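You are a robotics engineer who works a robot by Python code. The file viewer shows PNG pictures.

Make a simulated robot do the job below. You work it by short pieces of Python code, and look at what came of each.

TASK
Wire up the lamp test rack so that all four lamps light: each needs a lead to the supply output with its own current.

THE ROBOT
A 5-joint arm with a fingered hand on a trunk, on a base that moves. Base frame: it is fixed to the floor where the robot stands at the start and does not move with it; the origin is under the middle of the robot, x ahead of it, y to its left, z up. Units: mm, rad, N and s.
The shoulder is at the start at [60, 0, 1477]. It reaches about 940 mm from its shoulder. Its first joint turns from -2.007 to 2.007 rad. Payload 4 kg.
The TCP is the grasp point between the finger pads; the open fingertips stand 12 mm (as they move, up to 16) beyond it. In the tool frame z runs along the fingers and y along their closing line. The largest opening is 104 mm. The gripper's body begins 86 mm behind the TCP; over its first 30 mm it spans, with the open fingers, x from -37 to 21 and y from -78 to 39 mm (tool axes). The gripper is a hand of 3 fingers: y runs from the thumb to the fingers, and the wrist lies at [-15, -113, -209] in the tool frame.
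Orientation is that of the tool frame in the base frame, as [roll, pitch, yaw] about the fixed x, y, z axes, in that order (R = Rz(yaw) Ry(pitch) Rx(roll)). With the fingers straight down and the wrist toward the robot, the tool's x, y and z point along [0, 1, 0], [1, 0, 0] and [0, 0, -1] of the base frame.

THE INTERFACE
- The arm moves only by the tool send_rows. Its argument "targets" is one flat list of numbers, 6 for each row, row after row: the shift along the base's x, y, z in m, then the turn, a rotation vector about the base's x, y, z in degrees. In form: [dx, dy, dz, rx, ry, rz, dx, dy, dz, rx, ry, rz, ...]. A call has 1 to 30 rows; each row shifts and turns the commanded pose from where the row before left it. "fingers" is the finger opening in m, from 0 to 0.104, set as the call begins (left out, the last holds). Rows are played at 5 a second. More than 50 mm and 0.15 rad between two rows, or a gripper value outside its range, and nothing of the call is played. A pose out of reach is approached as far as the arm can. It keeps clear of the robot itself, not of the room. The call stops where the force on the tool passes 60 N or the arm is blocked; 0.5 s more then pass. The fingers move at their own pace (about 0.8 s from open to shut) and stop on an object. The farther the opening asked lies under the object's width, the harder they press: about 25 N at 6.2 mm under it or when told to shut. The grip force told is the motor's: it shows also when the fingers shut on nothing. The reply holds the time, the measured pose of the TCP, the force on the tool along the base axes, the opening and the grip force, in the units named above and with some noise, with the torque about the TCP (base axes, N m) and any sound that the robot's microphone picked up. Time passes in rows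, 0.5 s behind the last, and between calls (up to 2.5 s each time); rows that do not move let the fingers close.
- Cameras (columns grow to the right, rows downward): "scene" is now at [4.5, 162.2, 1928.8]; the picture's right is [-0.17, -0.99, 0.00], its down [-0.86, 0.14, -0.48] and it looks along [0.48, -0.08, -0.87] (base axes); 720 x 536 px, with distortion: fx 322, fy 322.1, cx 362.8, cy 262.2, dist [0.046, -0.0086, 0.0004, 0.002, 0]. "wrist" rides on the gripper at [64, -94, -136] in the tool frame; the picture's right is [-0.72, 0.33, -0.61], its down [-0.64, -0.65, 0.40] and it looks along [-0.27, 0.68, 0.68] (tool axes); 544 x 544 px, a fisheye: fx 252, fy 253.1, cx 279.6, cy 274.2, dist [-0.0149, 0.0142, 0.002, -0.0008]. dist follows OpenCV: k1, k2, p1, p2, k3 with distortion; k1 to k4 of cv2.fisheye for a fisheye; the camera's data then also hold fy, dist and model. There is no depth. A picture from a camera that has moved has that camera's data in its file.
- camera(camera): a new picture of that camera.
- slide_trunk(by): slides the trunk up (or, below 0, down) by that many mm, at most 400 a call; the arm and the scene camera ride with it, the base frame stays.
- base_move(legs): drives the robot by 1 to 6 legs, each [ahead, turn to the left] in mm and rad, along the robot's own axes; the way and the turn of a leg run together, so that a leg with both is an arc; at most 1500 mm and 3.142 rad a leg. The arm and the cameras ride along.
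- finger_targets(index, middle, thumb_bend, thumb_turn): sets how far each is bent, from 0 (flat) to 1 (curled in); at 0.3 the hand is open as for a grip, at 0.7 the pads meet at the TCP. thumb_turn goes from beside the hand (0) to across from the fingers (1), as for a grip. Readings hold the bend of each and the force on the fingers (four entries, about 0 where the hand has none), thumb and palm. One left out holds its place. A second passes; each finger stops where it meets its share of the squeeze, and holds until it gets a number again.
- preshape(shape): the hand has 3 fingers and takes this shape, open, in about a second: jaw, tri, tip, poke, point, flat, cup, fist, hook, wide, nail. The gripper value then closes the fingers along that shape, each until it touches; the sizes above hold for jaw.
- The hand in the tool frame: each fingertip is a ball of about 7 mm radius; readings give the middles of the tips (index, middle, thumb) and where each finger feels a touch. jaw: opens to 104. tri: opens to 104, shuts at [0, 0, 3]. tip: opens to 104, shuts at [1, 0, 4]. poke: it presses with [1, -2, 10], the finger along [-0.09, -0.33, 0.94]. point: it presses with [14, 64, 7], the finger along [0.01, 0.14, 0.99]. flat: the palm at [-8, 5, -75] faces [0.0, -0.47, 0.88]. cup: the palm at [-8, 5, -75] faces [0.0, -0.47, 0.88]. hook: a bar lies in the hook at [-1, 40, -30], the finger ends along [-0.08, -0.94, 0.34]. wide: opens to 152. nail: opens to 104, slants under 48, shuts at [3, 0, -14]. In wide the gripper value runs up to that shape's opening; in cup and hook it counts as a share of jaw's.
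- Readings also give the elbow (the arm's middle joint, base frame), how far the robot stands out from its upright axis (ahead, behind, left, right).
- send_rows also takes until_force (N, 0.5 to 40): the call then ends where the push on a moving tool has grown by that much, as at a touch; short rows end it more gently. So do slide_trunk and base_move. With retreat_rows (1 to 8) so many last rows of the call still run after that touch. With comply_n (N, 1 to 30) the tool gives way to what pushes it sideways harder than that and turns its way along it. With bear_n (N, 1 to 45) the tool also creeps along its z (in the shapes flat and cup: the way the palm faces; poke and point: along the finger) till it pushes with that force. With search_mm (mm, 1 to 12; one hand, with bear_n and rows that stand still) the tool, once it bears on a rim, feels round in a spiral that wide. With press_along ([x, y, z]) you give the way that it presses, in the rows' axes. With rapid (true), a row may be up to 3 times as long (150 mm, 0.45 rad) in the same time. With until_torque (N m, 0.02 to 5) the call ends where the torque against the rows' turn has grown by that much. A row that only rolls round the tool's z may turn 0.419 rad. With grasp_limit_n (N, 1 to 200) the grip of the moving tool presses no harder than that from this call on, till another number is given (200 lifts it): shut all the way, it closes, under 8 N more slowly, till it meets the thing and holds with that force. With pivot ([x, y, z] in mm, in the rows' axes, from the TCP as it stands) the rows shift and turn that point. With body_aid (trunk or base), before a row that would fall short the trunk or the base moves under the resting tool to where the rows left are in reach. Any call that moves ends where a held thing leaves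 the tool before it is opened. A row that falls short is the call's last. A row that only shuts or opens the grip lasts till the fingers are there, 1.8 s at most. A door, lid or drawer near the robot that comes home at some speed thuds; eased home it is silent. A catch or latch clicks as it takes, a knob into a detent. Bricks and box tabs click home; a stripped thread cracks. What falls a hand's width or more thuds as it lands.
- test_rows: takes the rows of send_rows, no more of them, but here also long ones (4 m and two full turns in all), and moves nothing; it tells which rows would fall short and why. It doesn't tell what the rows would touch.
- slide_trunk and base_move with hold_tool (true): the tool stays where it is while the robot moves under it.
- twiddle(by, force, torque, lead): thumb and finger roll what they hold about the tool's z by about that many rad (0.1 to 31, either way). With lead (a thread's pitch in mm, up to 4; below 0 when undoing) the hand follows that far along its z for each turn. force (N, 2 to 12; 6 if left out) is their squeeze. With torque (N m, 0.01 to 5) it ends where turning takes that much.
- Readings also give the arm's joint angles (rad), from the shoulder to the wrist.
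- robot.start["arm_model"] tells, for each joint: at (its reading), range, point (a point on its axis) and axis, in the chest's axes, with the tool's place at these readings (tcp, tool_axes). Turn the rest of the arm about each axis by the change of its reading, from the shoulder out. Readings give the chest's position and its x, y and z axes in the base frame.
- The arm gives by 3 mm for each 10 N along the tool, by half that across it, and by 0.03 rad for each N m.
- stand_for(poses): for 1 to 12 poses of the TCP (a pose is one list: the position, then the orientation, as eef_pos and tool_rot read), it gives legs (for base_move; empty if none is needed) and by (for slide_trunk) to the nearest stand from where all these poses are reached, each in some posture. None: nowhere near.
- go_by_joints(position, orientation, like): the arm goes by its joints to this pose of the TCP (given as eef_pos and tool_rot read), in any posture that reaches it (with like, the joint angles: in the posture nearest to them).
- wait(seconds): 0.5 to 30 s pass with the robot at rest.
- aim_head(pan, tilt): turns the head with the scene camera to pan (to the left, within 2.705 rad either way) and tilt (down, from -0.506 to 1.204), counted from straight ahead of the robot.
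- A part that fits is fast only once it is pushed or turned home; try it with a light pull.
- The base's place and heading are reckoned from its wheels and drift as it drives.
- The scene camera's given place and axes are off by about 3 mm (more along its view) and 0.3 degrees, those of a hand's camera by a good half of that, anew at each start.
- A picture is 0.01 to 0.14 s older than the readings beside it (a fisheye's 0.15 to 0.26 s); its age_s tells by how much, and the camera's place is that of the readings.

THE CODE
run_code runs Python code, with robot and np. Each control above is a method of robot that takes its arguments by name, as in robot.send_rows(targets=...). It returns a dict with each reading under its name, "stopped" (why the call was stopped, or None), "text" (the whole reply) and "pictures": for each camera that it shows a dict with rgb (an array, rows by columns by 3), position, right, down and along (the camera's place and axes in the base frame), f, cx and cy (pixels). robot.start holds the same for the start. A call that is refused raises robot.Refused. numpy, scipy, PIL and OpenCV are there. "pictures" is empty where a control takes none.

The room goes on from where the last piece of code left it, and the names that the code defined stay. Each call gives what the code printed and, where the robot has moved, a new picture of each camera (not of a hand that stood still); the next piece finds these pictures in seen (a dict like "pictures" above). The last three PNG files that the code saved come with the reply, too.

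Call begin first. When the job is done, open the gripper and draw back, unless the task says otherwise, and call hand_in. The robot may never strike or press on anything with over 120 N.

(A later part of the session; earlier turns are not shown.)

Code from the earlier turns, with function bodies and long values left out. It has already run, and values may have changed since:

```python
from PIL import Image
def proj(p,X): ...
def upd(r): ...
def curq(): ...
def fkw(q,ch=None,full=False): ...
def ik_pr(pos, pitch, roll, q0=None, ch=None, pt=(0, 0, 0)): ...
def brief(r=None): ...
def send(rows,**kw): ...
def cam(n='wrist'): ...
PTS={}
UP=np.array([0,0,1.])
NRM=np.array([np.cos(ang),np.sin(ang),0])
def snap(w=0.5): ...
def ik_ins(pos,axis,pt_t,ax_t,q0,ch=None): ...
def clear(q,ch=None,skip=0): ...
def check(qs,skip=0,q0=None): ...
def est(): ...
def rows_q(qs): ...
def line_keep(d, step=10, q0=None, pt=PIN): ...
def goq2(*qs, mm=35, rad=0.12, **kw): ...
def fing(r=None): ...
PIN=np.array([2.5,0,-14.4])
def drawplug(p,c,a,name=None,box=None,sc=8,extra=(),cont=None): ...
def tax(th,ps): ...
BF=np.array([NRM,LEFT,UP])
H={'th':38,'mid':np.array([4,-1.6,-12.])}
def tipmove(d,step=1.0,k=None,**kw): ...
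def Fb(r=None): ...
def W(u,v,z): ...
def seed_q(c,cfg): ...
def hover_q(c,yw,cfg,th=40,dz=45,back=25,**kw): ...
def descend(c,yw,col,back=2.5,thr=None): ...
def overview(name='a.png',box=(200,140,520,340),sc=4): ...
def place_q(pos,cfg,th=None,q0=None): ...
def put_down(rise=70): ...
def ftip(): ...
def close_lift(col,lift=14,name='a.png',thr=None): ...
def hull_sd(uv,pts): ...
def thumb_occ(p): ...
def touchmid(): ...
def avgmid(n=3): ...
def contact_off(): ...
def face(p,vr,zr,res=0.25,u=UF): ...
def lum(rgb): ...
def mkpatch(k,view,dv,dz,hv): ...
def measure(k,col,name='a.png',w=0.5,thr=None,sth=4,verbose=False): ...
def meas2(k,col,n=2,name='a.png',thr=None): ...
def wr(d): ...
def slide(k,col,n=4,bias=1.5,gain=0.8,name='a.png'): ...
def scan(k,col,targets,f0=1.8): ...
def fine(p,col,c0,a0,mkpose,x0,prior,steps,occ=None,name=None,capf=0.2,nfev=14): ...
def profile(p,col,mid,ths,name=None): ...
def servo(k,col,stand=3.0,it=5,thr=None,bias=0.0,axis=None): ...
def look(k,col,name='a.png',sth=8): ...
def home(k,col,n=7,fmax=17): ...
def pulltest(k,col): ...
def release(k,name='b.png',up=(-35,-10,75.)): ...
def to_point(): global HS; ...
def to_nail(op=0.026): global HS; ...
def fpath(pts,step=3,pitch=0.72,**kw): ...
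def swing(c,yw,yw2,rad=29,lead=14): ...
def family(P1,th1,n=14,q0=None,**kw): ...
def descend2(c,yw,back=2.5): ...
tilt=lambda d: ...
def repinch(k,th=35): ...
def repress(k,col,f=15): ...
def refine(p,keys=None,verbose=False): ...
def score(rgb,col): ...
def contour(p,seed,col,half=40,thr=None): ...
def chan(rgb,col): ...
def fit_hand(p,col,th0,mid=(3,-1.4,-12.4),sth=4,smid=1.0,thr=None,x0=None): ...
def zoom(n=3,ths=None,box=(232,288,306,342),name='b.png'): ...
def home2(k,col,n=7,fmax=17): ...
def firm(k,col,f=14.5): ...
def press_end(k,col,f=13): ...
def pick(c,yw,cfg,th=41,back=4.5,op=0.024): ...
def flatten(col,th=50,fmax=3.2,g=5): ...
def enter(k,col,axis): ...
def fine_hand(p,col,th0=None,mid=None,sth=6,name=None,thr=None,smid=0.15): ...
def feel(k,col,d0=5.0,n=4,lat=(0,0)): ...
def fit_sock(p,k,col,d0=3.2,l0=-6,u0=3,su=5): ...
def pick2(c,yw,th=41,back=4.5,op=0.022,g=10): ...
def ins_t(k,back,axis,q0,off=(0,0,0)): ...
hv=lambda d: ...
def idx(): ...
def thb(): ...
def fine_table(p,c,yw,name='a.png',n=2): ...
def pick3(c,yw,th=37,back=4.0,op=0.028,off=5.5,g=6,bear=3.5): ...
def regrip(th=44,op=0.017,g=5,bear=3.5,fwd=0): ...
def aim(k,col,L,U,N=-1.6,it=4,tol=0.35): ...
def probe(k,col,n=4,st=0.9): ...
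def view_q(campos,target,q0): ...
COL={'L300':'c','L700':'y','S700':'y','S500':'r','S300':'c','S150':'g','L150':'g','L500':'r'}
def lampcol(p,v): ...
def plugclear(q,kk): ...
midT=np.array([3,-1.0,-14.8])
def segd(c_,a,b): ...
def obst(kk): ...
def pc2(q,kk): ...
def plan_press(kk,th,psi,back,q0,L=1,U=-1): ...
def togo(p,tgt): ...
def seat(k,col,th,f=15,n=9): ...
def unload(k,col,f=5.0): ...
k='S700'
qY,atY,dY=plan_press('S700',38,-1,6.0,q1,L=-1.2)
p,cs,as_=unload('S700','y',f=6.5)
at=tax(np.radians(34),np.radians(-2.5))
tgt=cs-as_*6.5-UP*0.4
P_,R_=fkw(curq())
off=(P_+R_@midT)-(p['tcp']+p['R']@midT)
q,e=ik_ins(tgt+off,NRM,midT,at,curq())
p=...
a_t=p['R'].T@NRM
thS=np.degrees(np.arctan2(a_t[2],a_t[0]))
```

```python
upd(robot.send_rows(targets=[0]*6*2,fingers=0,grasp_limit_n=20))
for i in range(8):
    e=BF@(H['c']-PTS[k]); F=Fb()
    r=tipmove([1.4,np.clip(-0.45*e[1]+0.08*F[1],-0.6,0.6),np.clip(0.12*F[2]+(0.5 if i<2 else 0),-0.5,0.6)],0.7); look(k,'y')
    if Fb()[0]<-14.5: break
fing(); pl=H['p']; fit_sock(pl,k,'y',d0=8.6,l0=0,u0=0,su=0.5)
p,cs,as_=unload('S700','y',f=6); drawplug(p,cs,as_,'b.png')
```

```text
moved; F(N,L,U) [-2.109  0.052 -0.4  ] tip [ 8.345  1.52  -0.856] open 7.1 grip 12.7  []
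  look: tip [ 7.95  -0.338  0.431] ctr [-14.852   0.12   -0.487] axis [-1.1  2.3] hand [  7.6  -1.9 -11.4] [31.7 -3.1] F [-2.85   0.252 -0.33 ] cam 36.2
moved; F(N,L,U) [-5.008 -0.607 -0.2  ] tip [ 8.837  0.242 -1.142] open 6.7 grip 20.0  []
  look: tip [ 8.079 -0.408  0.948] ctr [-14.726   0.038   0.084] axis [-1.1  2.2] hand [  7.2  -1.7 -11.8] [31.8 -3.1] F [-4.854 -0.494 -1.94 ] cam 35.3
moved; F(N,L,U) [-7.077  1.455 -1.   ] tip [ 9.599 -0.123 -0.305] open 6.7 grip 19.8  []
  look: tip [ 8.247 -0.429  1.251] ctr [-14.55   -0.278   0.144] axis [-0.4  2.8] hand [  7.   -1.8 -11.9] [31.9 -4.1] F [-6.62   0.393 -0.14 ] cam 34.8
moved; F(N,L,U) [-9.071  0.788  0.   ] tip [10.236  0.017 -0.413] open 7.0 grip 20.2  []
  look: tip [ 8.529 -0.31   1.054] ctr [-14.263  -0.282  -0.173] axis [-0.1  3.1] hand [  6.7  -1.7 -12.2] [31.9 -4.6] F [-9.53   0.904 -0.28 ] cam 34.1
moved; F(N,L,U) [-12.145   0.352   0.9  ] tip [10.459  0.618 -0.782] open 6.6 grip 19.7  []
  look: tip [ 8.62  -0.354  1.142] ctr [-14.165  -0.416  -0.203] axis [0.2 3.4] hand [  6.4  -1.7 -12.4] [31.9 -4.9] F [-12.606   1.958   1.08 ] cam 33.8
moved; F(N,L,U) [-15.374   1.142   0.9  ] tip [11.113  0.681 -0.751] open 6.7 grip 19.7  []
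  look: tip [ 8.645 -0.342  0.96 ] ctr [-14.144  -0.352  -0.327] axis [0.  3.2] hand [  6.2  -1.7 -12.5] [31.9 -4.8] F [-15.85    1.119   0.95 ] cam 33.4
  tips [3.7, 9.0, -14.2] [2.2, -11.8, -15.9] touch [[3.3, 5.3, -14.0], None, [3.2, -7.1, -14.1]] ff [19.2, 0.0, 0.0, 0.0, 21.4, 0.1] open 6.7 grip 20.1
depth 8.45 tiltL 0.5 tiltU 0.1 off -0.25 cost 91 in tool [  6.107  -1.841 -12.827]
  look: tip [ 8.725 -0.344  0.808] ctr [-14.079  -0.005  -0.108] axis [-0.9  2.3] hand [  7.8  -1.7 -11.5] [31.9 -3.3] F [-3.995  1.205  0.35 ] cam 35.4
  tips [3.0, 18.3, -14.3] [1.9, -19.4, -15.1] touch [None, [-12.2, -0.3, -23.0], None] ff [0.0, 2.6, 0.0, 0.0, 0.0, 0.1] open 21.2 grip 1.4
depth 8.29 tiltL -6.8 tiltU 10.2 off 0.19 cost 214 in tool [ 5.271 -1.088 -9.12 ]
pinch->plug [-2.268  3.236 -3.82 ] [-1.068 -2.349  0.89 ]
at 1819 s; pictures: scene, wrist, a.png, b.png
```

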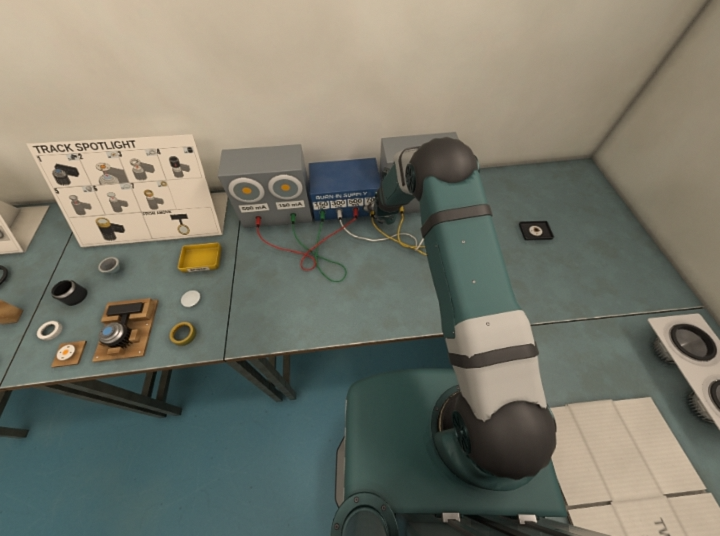

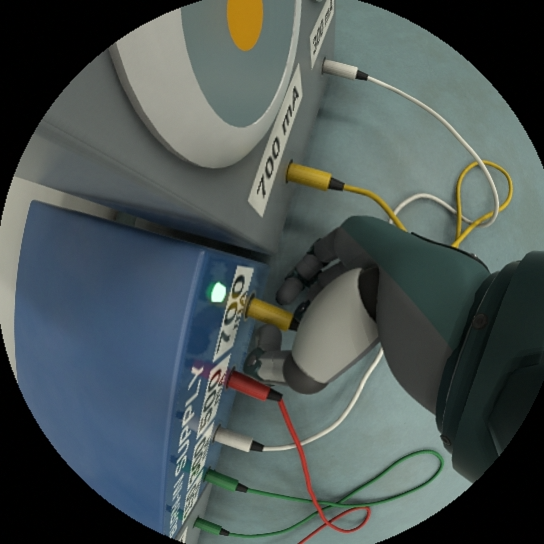

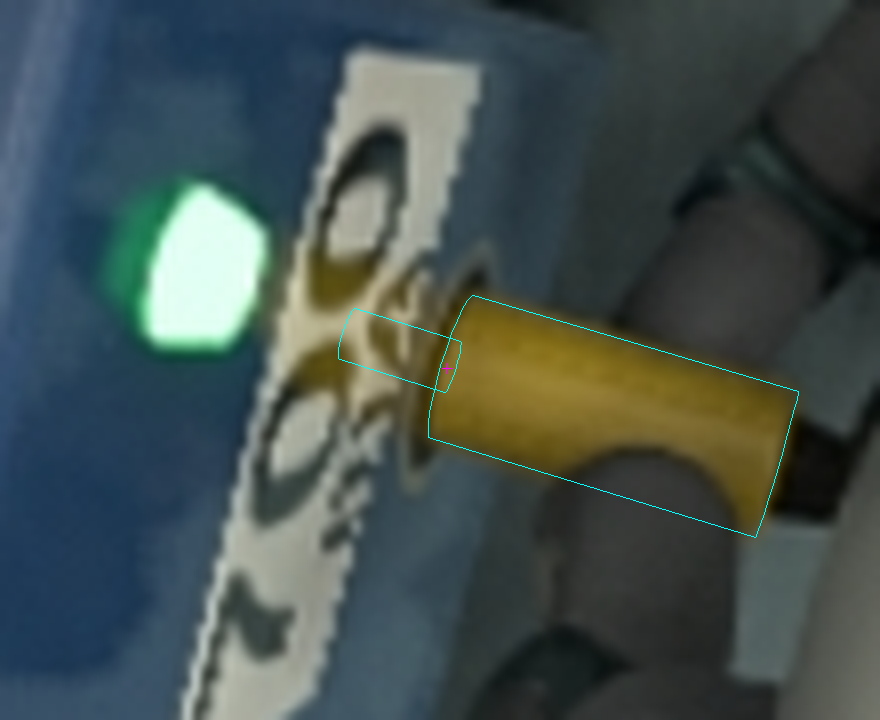

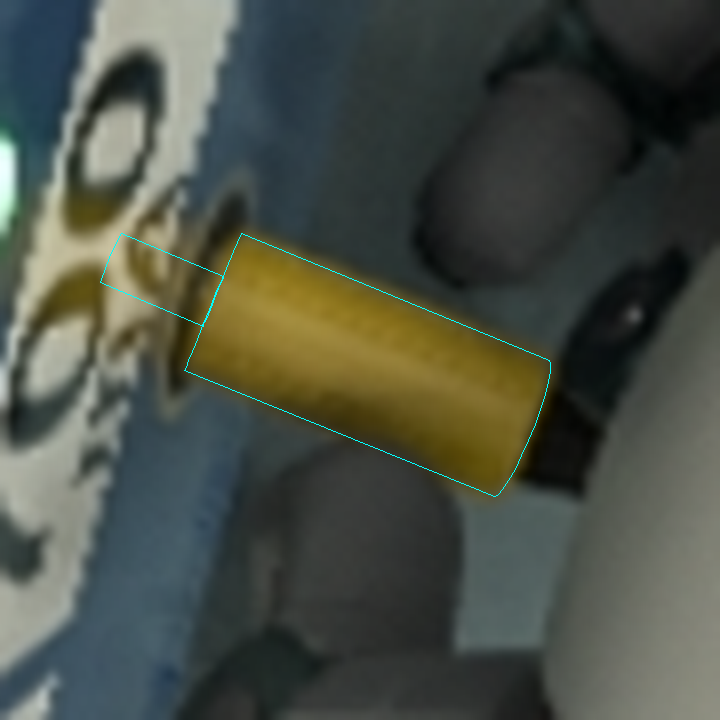

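```python
P_,R_=est(); d1=-R_[:,2]*5
r=send(rows_q(line_keep(d1,1.5))); fing(); print(Fb())
r=send(rows_q(line_keep(dY*14,2.5)),until_force=3); fing(); print(r['stopped'])
r=send(rows_q(line_keep(dY*30-NRM*12,5)),until_force=3); brief(); H['lock']=None
p=refine(snap())
for kk in ('S700','S500','L700'): fit_sock(p,kk,COL[kk],d0=8.6,l0=-1,u0=4,su=0.7)
Image.fromarray(p['rgb']).crop((160,180,420,440)).resize((1040,1040),Image.BICUBIC).save('a.png')
```

```text
tips [3.0, 18.3, -14.3] [1.9, -19.4, -15.1] touch None ff [0.0, 0.0, 0.1, 0.0, 0.0, 0.0] open 21.2 grip 0.0
[-0.596  0.072  0.1  ]
  tips [3.0, 18.3, -14.3] [1.9, -19.4, -15.1] touch None ff [0.1, 0.1, 0.0, 0.0, 0.0, 0.1] open 21.2 grip 0.0
None
t 1824.0 pos [691.9, 135.8, 877.7] q [-0.173  0.922  1.648  0.131  2.059] F [-0.4, 0.2, -0.2] open 21.2 grip 0.1  
depth 8.26 tiltL -3.8 tiltU 4.2 off 0.10 cost 65 in tool [ 0.417 16.291 36.912]
depth 8.51 tiltL -6.2 tiltU 5.4 off 0.08 cost 162 in tool [-22.413 -22.202  67.73 ]
depth 9.05 tiltL -1.1 tiltU 3.7 off 0.14 cost 26 in tool [ 41.044  82.765 -16.589]
at 1824 s; pictures: scene, wrist, a.png
```

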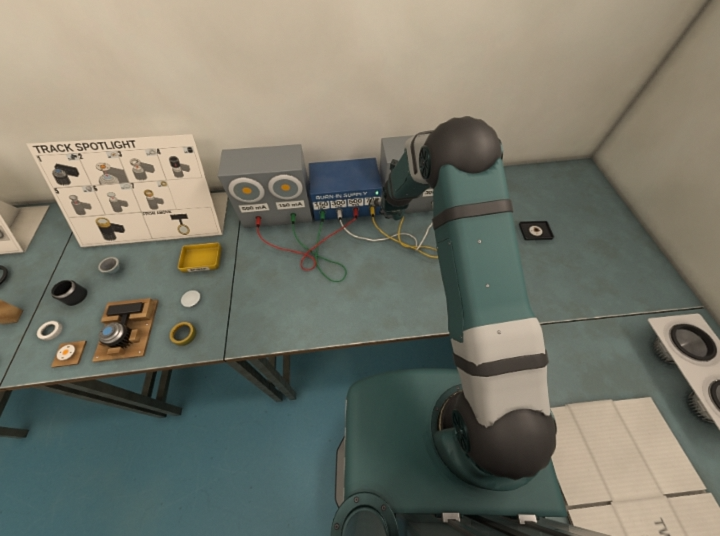

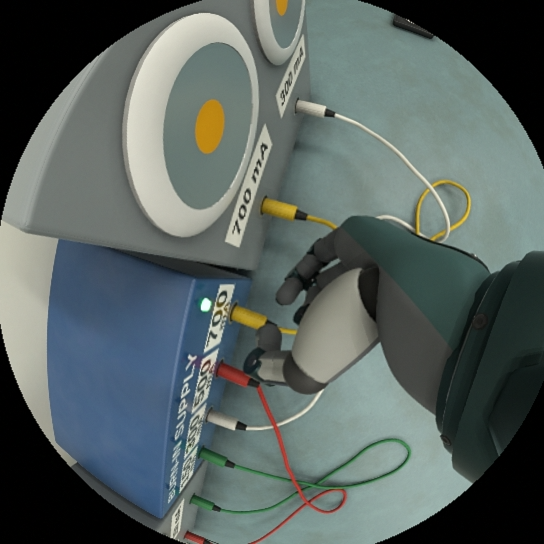

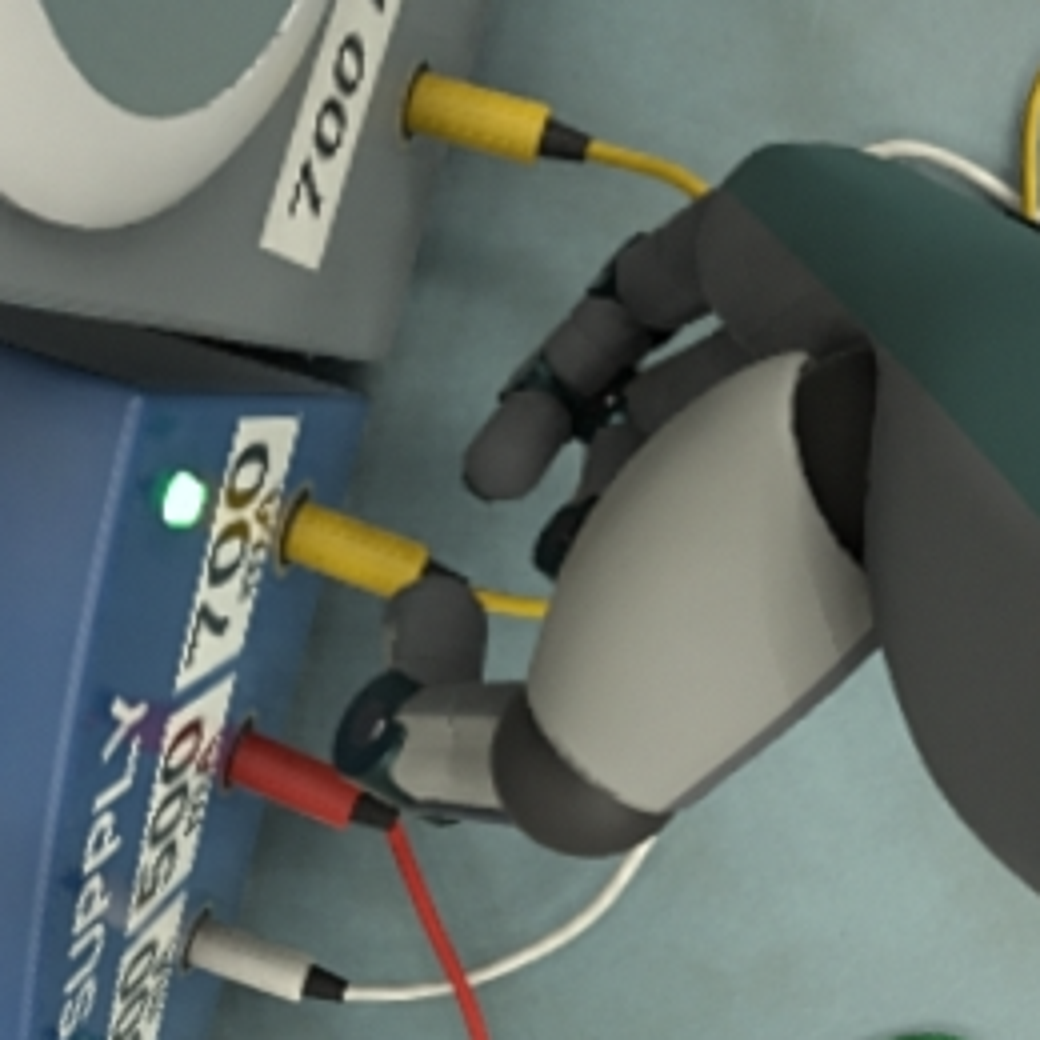

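```python
qU=line_keep(-NRM*40+UP*70,200)[-1]
qR,e=ik_pr(W(500,-170,1020),0.25,1.2,qU,pt=PIN); qR2,e=ik_pr(W(430,-300,1040),0.1,0.6,qR,pt=PIN)
print(qU,qR,qR2,check([qU,qR,qR2]))
r=goq2(qU,qR,qR2,mm=30,rad=0.1); brief()
upd(robot.send_rows(targets=[0]*12,fingers=0.08,grasp_limit_n=200)); fing()
s0=robot.start['pictures']['scene']; s1=cam('scene'); print(s0['position'],s1['position'],s0['along'],s1['along'])
overview('a.png',box=(205,120,485,295),sc=5)
```

```text
clear bench 59 (2) rack 28 (0)
[-0.177  0.689  1.848  0.164  2.062] [0.299 0.352 2.098 0.441 1.2  ] [0.61  0.42  1.884 0.737 0.6  ] 27.545670740854355
t 1828.6 pos [460.2, -237.7, 1028.1] q [0.606 0.419 1.887 0.733 0.604] F [-0.1, -0.5, 0.0] open 21.2 grip 0.0  
  tips [0.0, 48.0, 3.7] [-0.2, -48.6, 3.5] touch None ff [0.1, 0.1, 0.1, 0.1, 0.1, 0.0] open 81.2 grip 0.1
[   4.5  162.2 1928.8] [   9.7  172.8 1635.3] [ 0.478 -0.08  -0.875] [ 0.54  -0.    -0.842]
at 1830 s; pictures: scene, wrist, a.png
```

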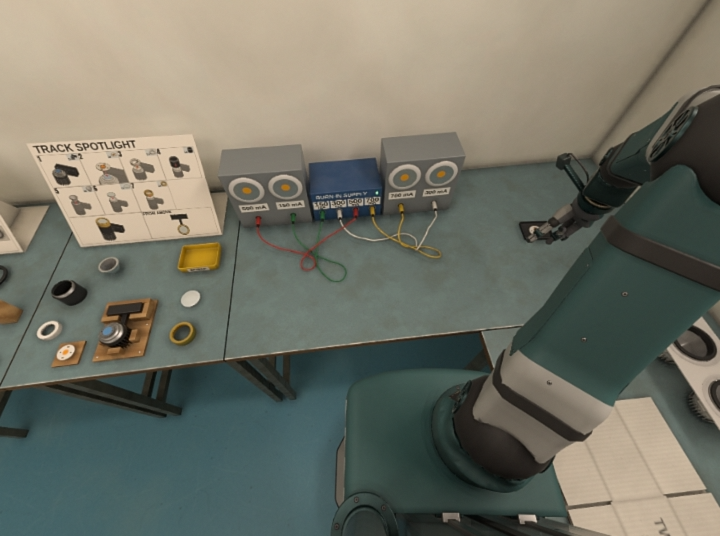

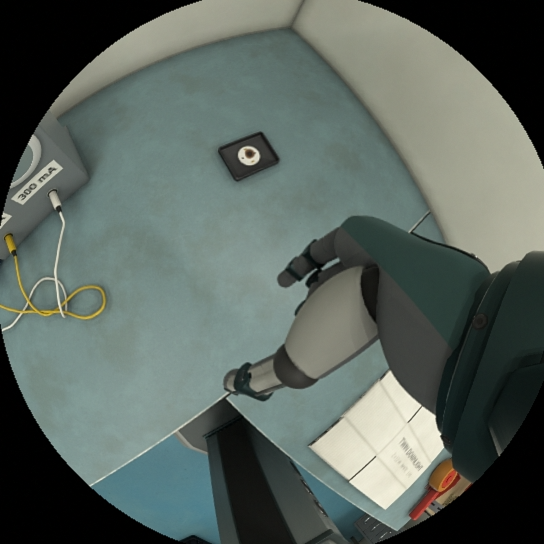

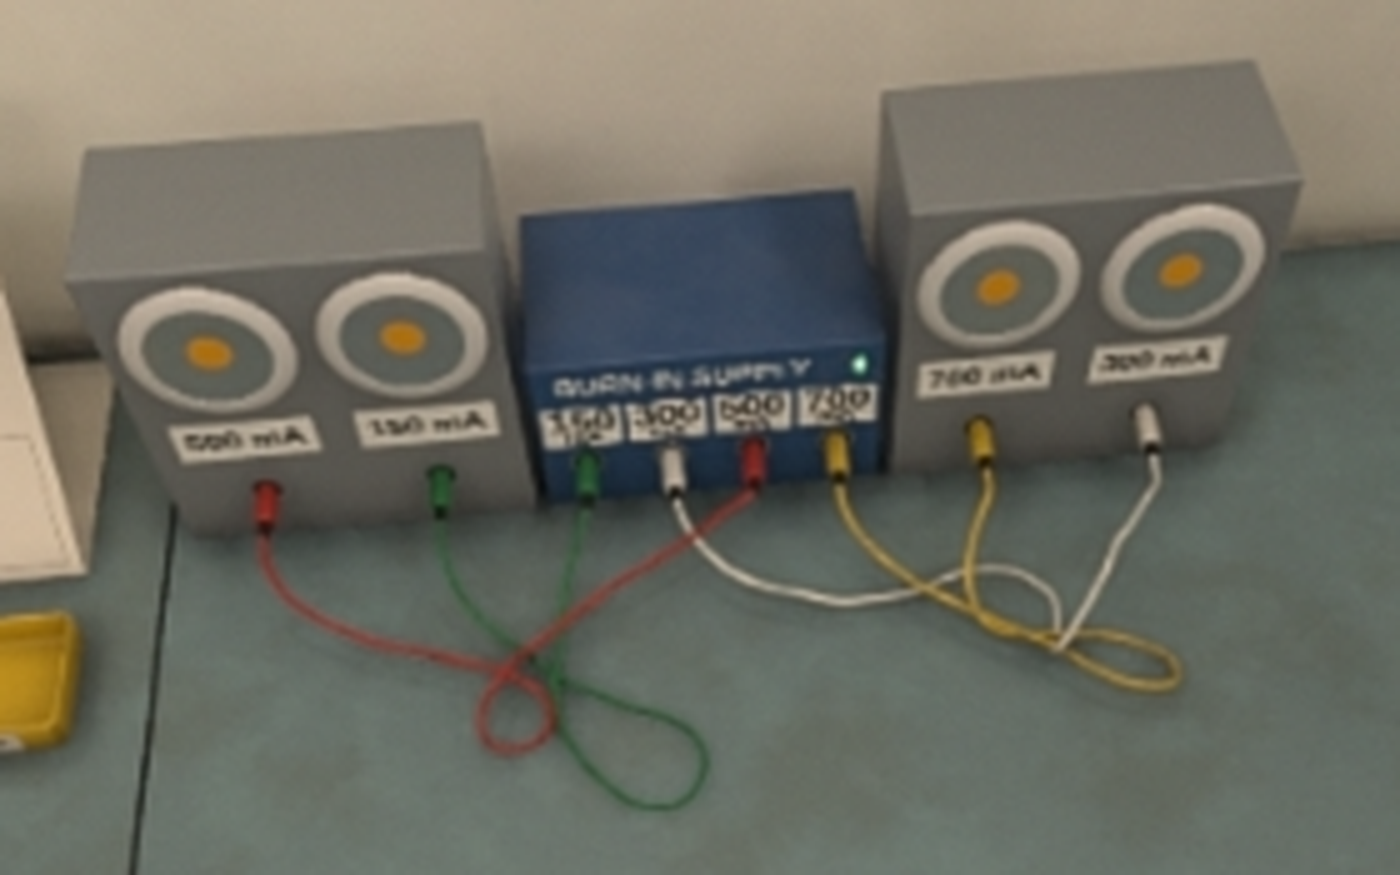

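```python
al=s0['along']; pan=float(np.arctan2(al[1],al[0])); tl=float(np.arcsin(-al[2]))
r=upd(robot.slide_trunk(by=float(s0['position'][2]-s1['position'][2])+3)); print(r['stopped'])
r=upd(robot.aim_head(pan=pan,tilt=tl)); upd(robot.wait(seconds=3)); s2=cam('scene'); print(s2['position'],s2['along'],s0['position'],s0['along'])
M=Image.new('RGB',(1440,536)); M.paste(Image.fromarray(s0['rgb']),(0,0)); M.paste(Image.fromarray(s2['rgb']),(720,0)); M.save('a.png')
u,v=proj(s2,W(736,140,900))[0]; box=(int(u)-115,int(v)-55,int(u)+115,int(v)+75)
M=Image.new('RGB',(1150,1300)); 
for i,s in enumerate((s0,s2)): M.paste(Image.fromarray(s['rgb']).crop(box).resize((1150,650),Image.BICUBIC),(0,650*i))
M.save('b.png')
```

```text
None
[   4.7  162.  1925. ] [ 0.479 -0.08  -0.874] [   4.5  162.2 1928.8] [ 0.478 -0.08  -0.875]
at 1838 s; pictures: scene, wrist, a.png, b.png
```

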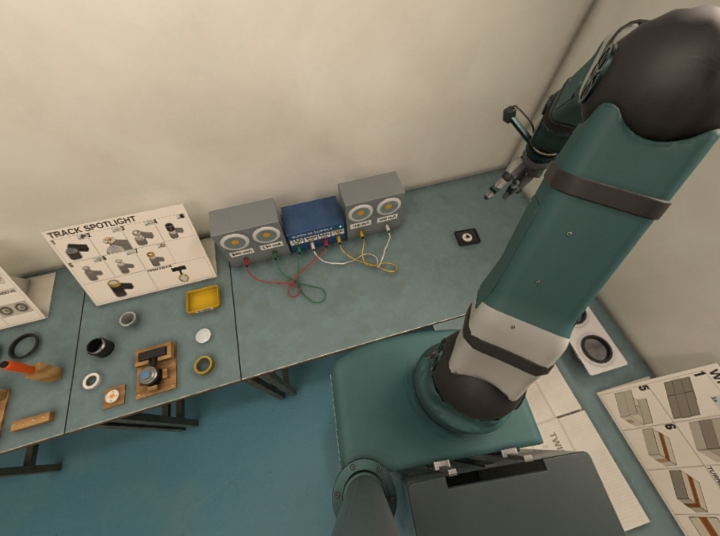

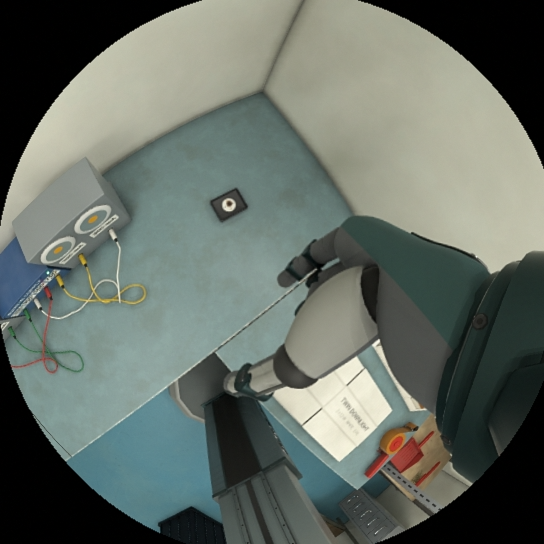

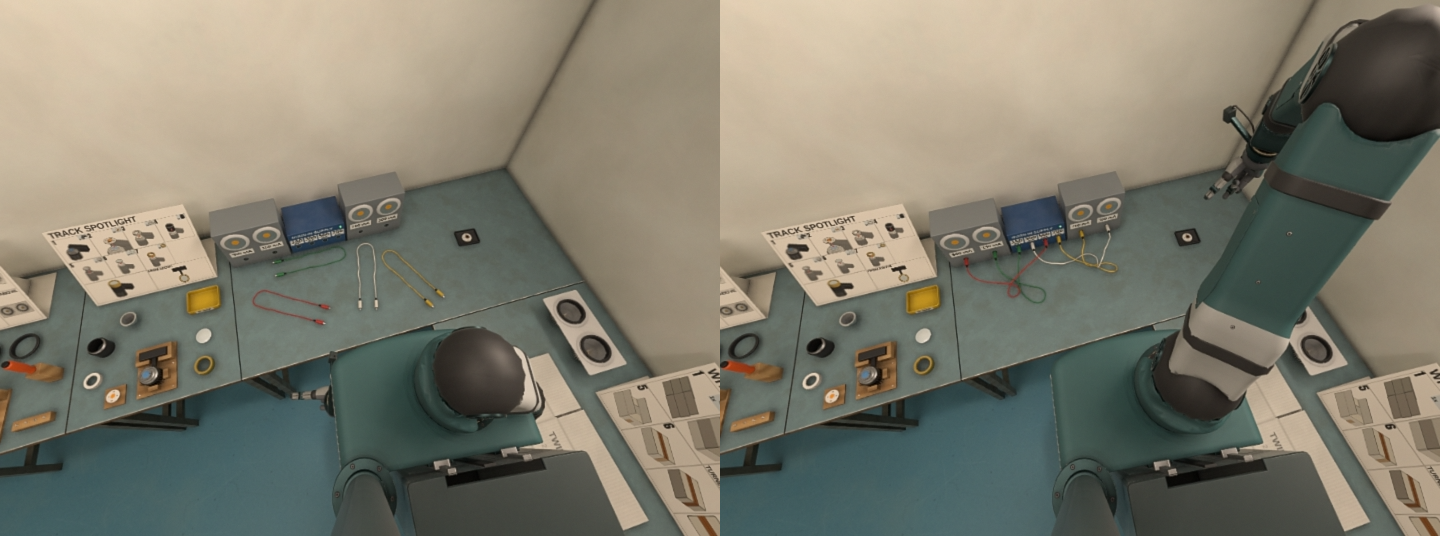

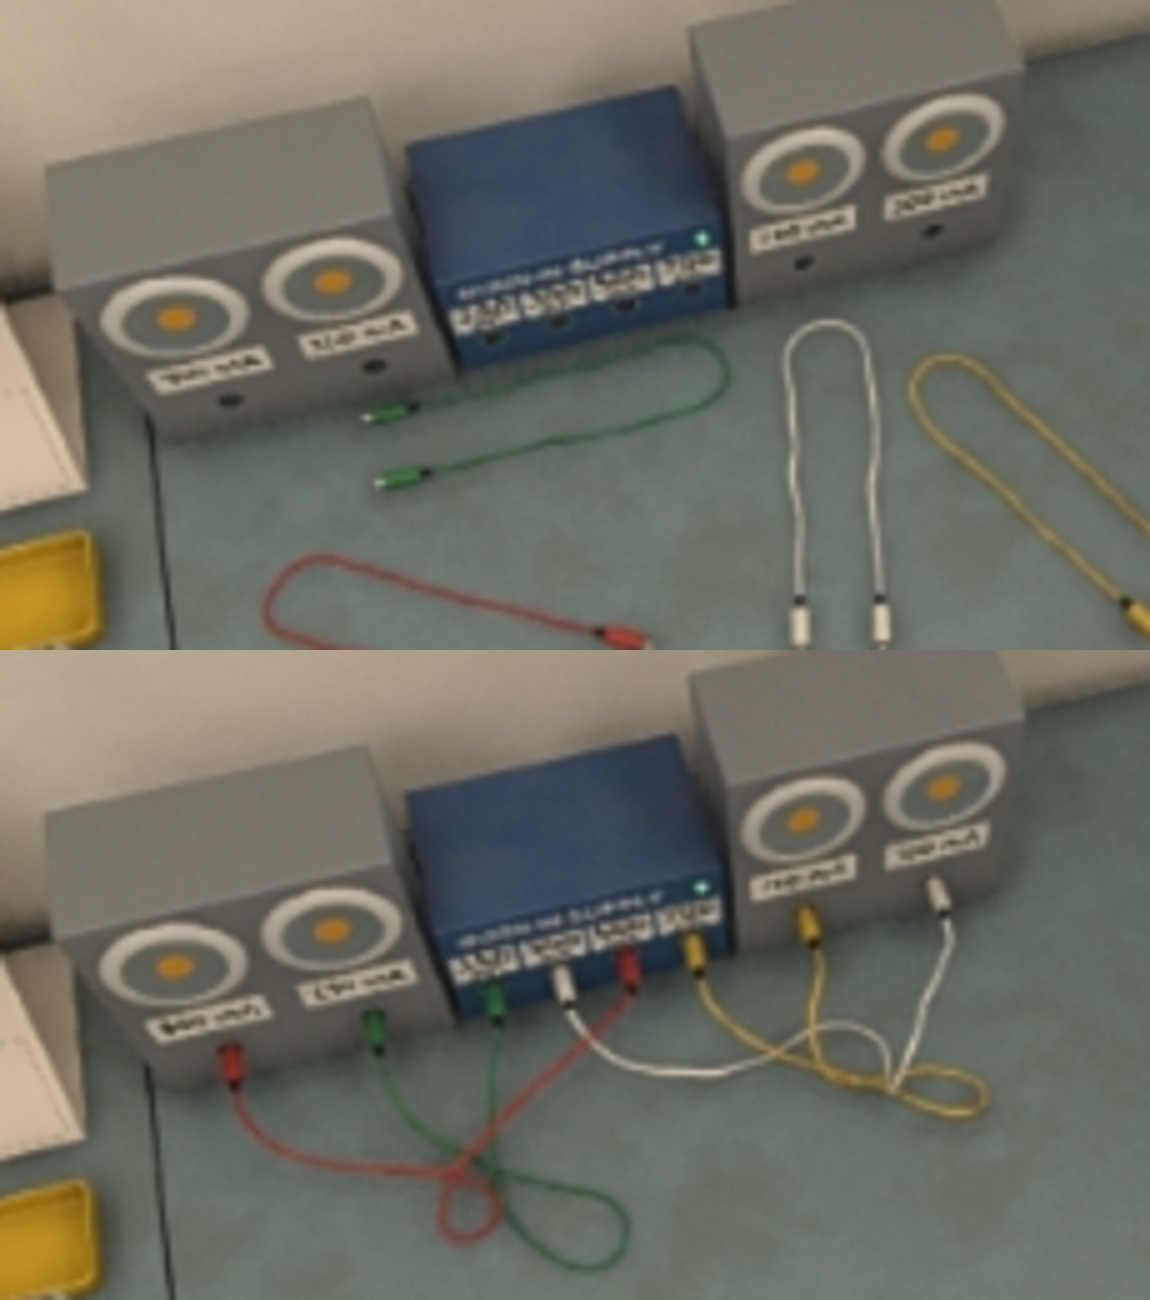

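Request:
hand_in()

```text
Handed in.
```

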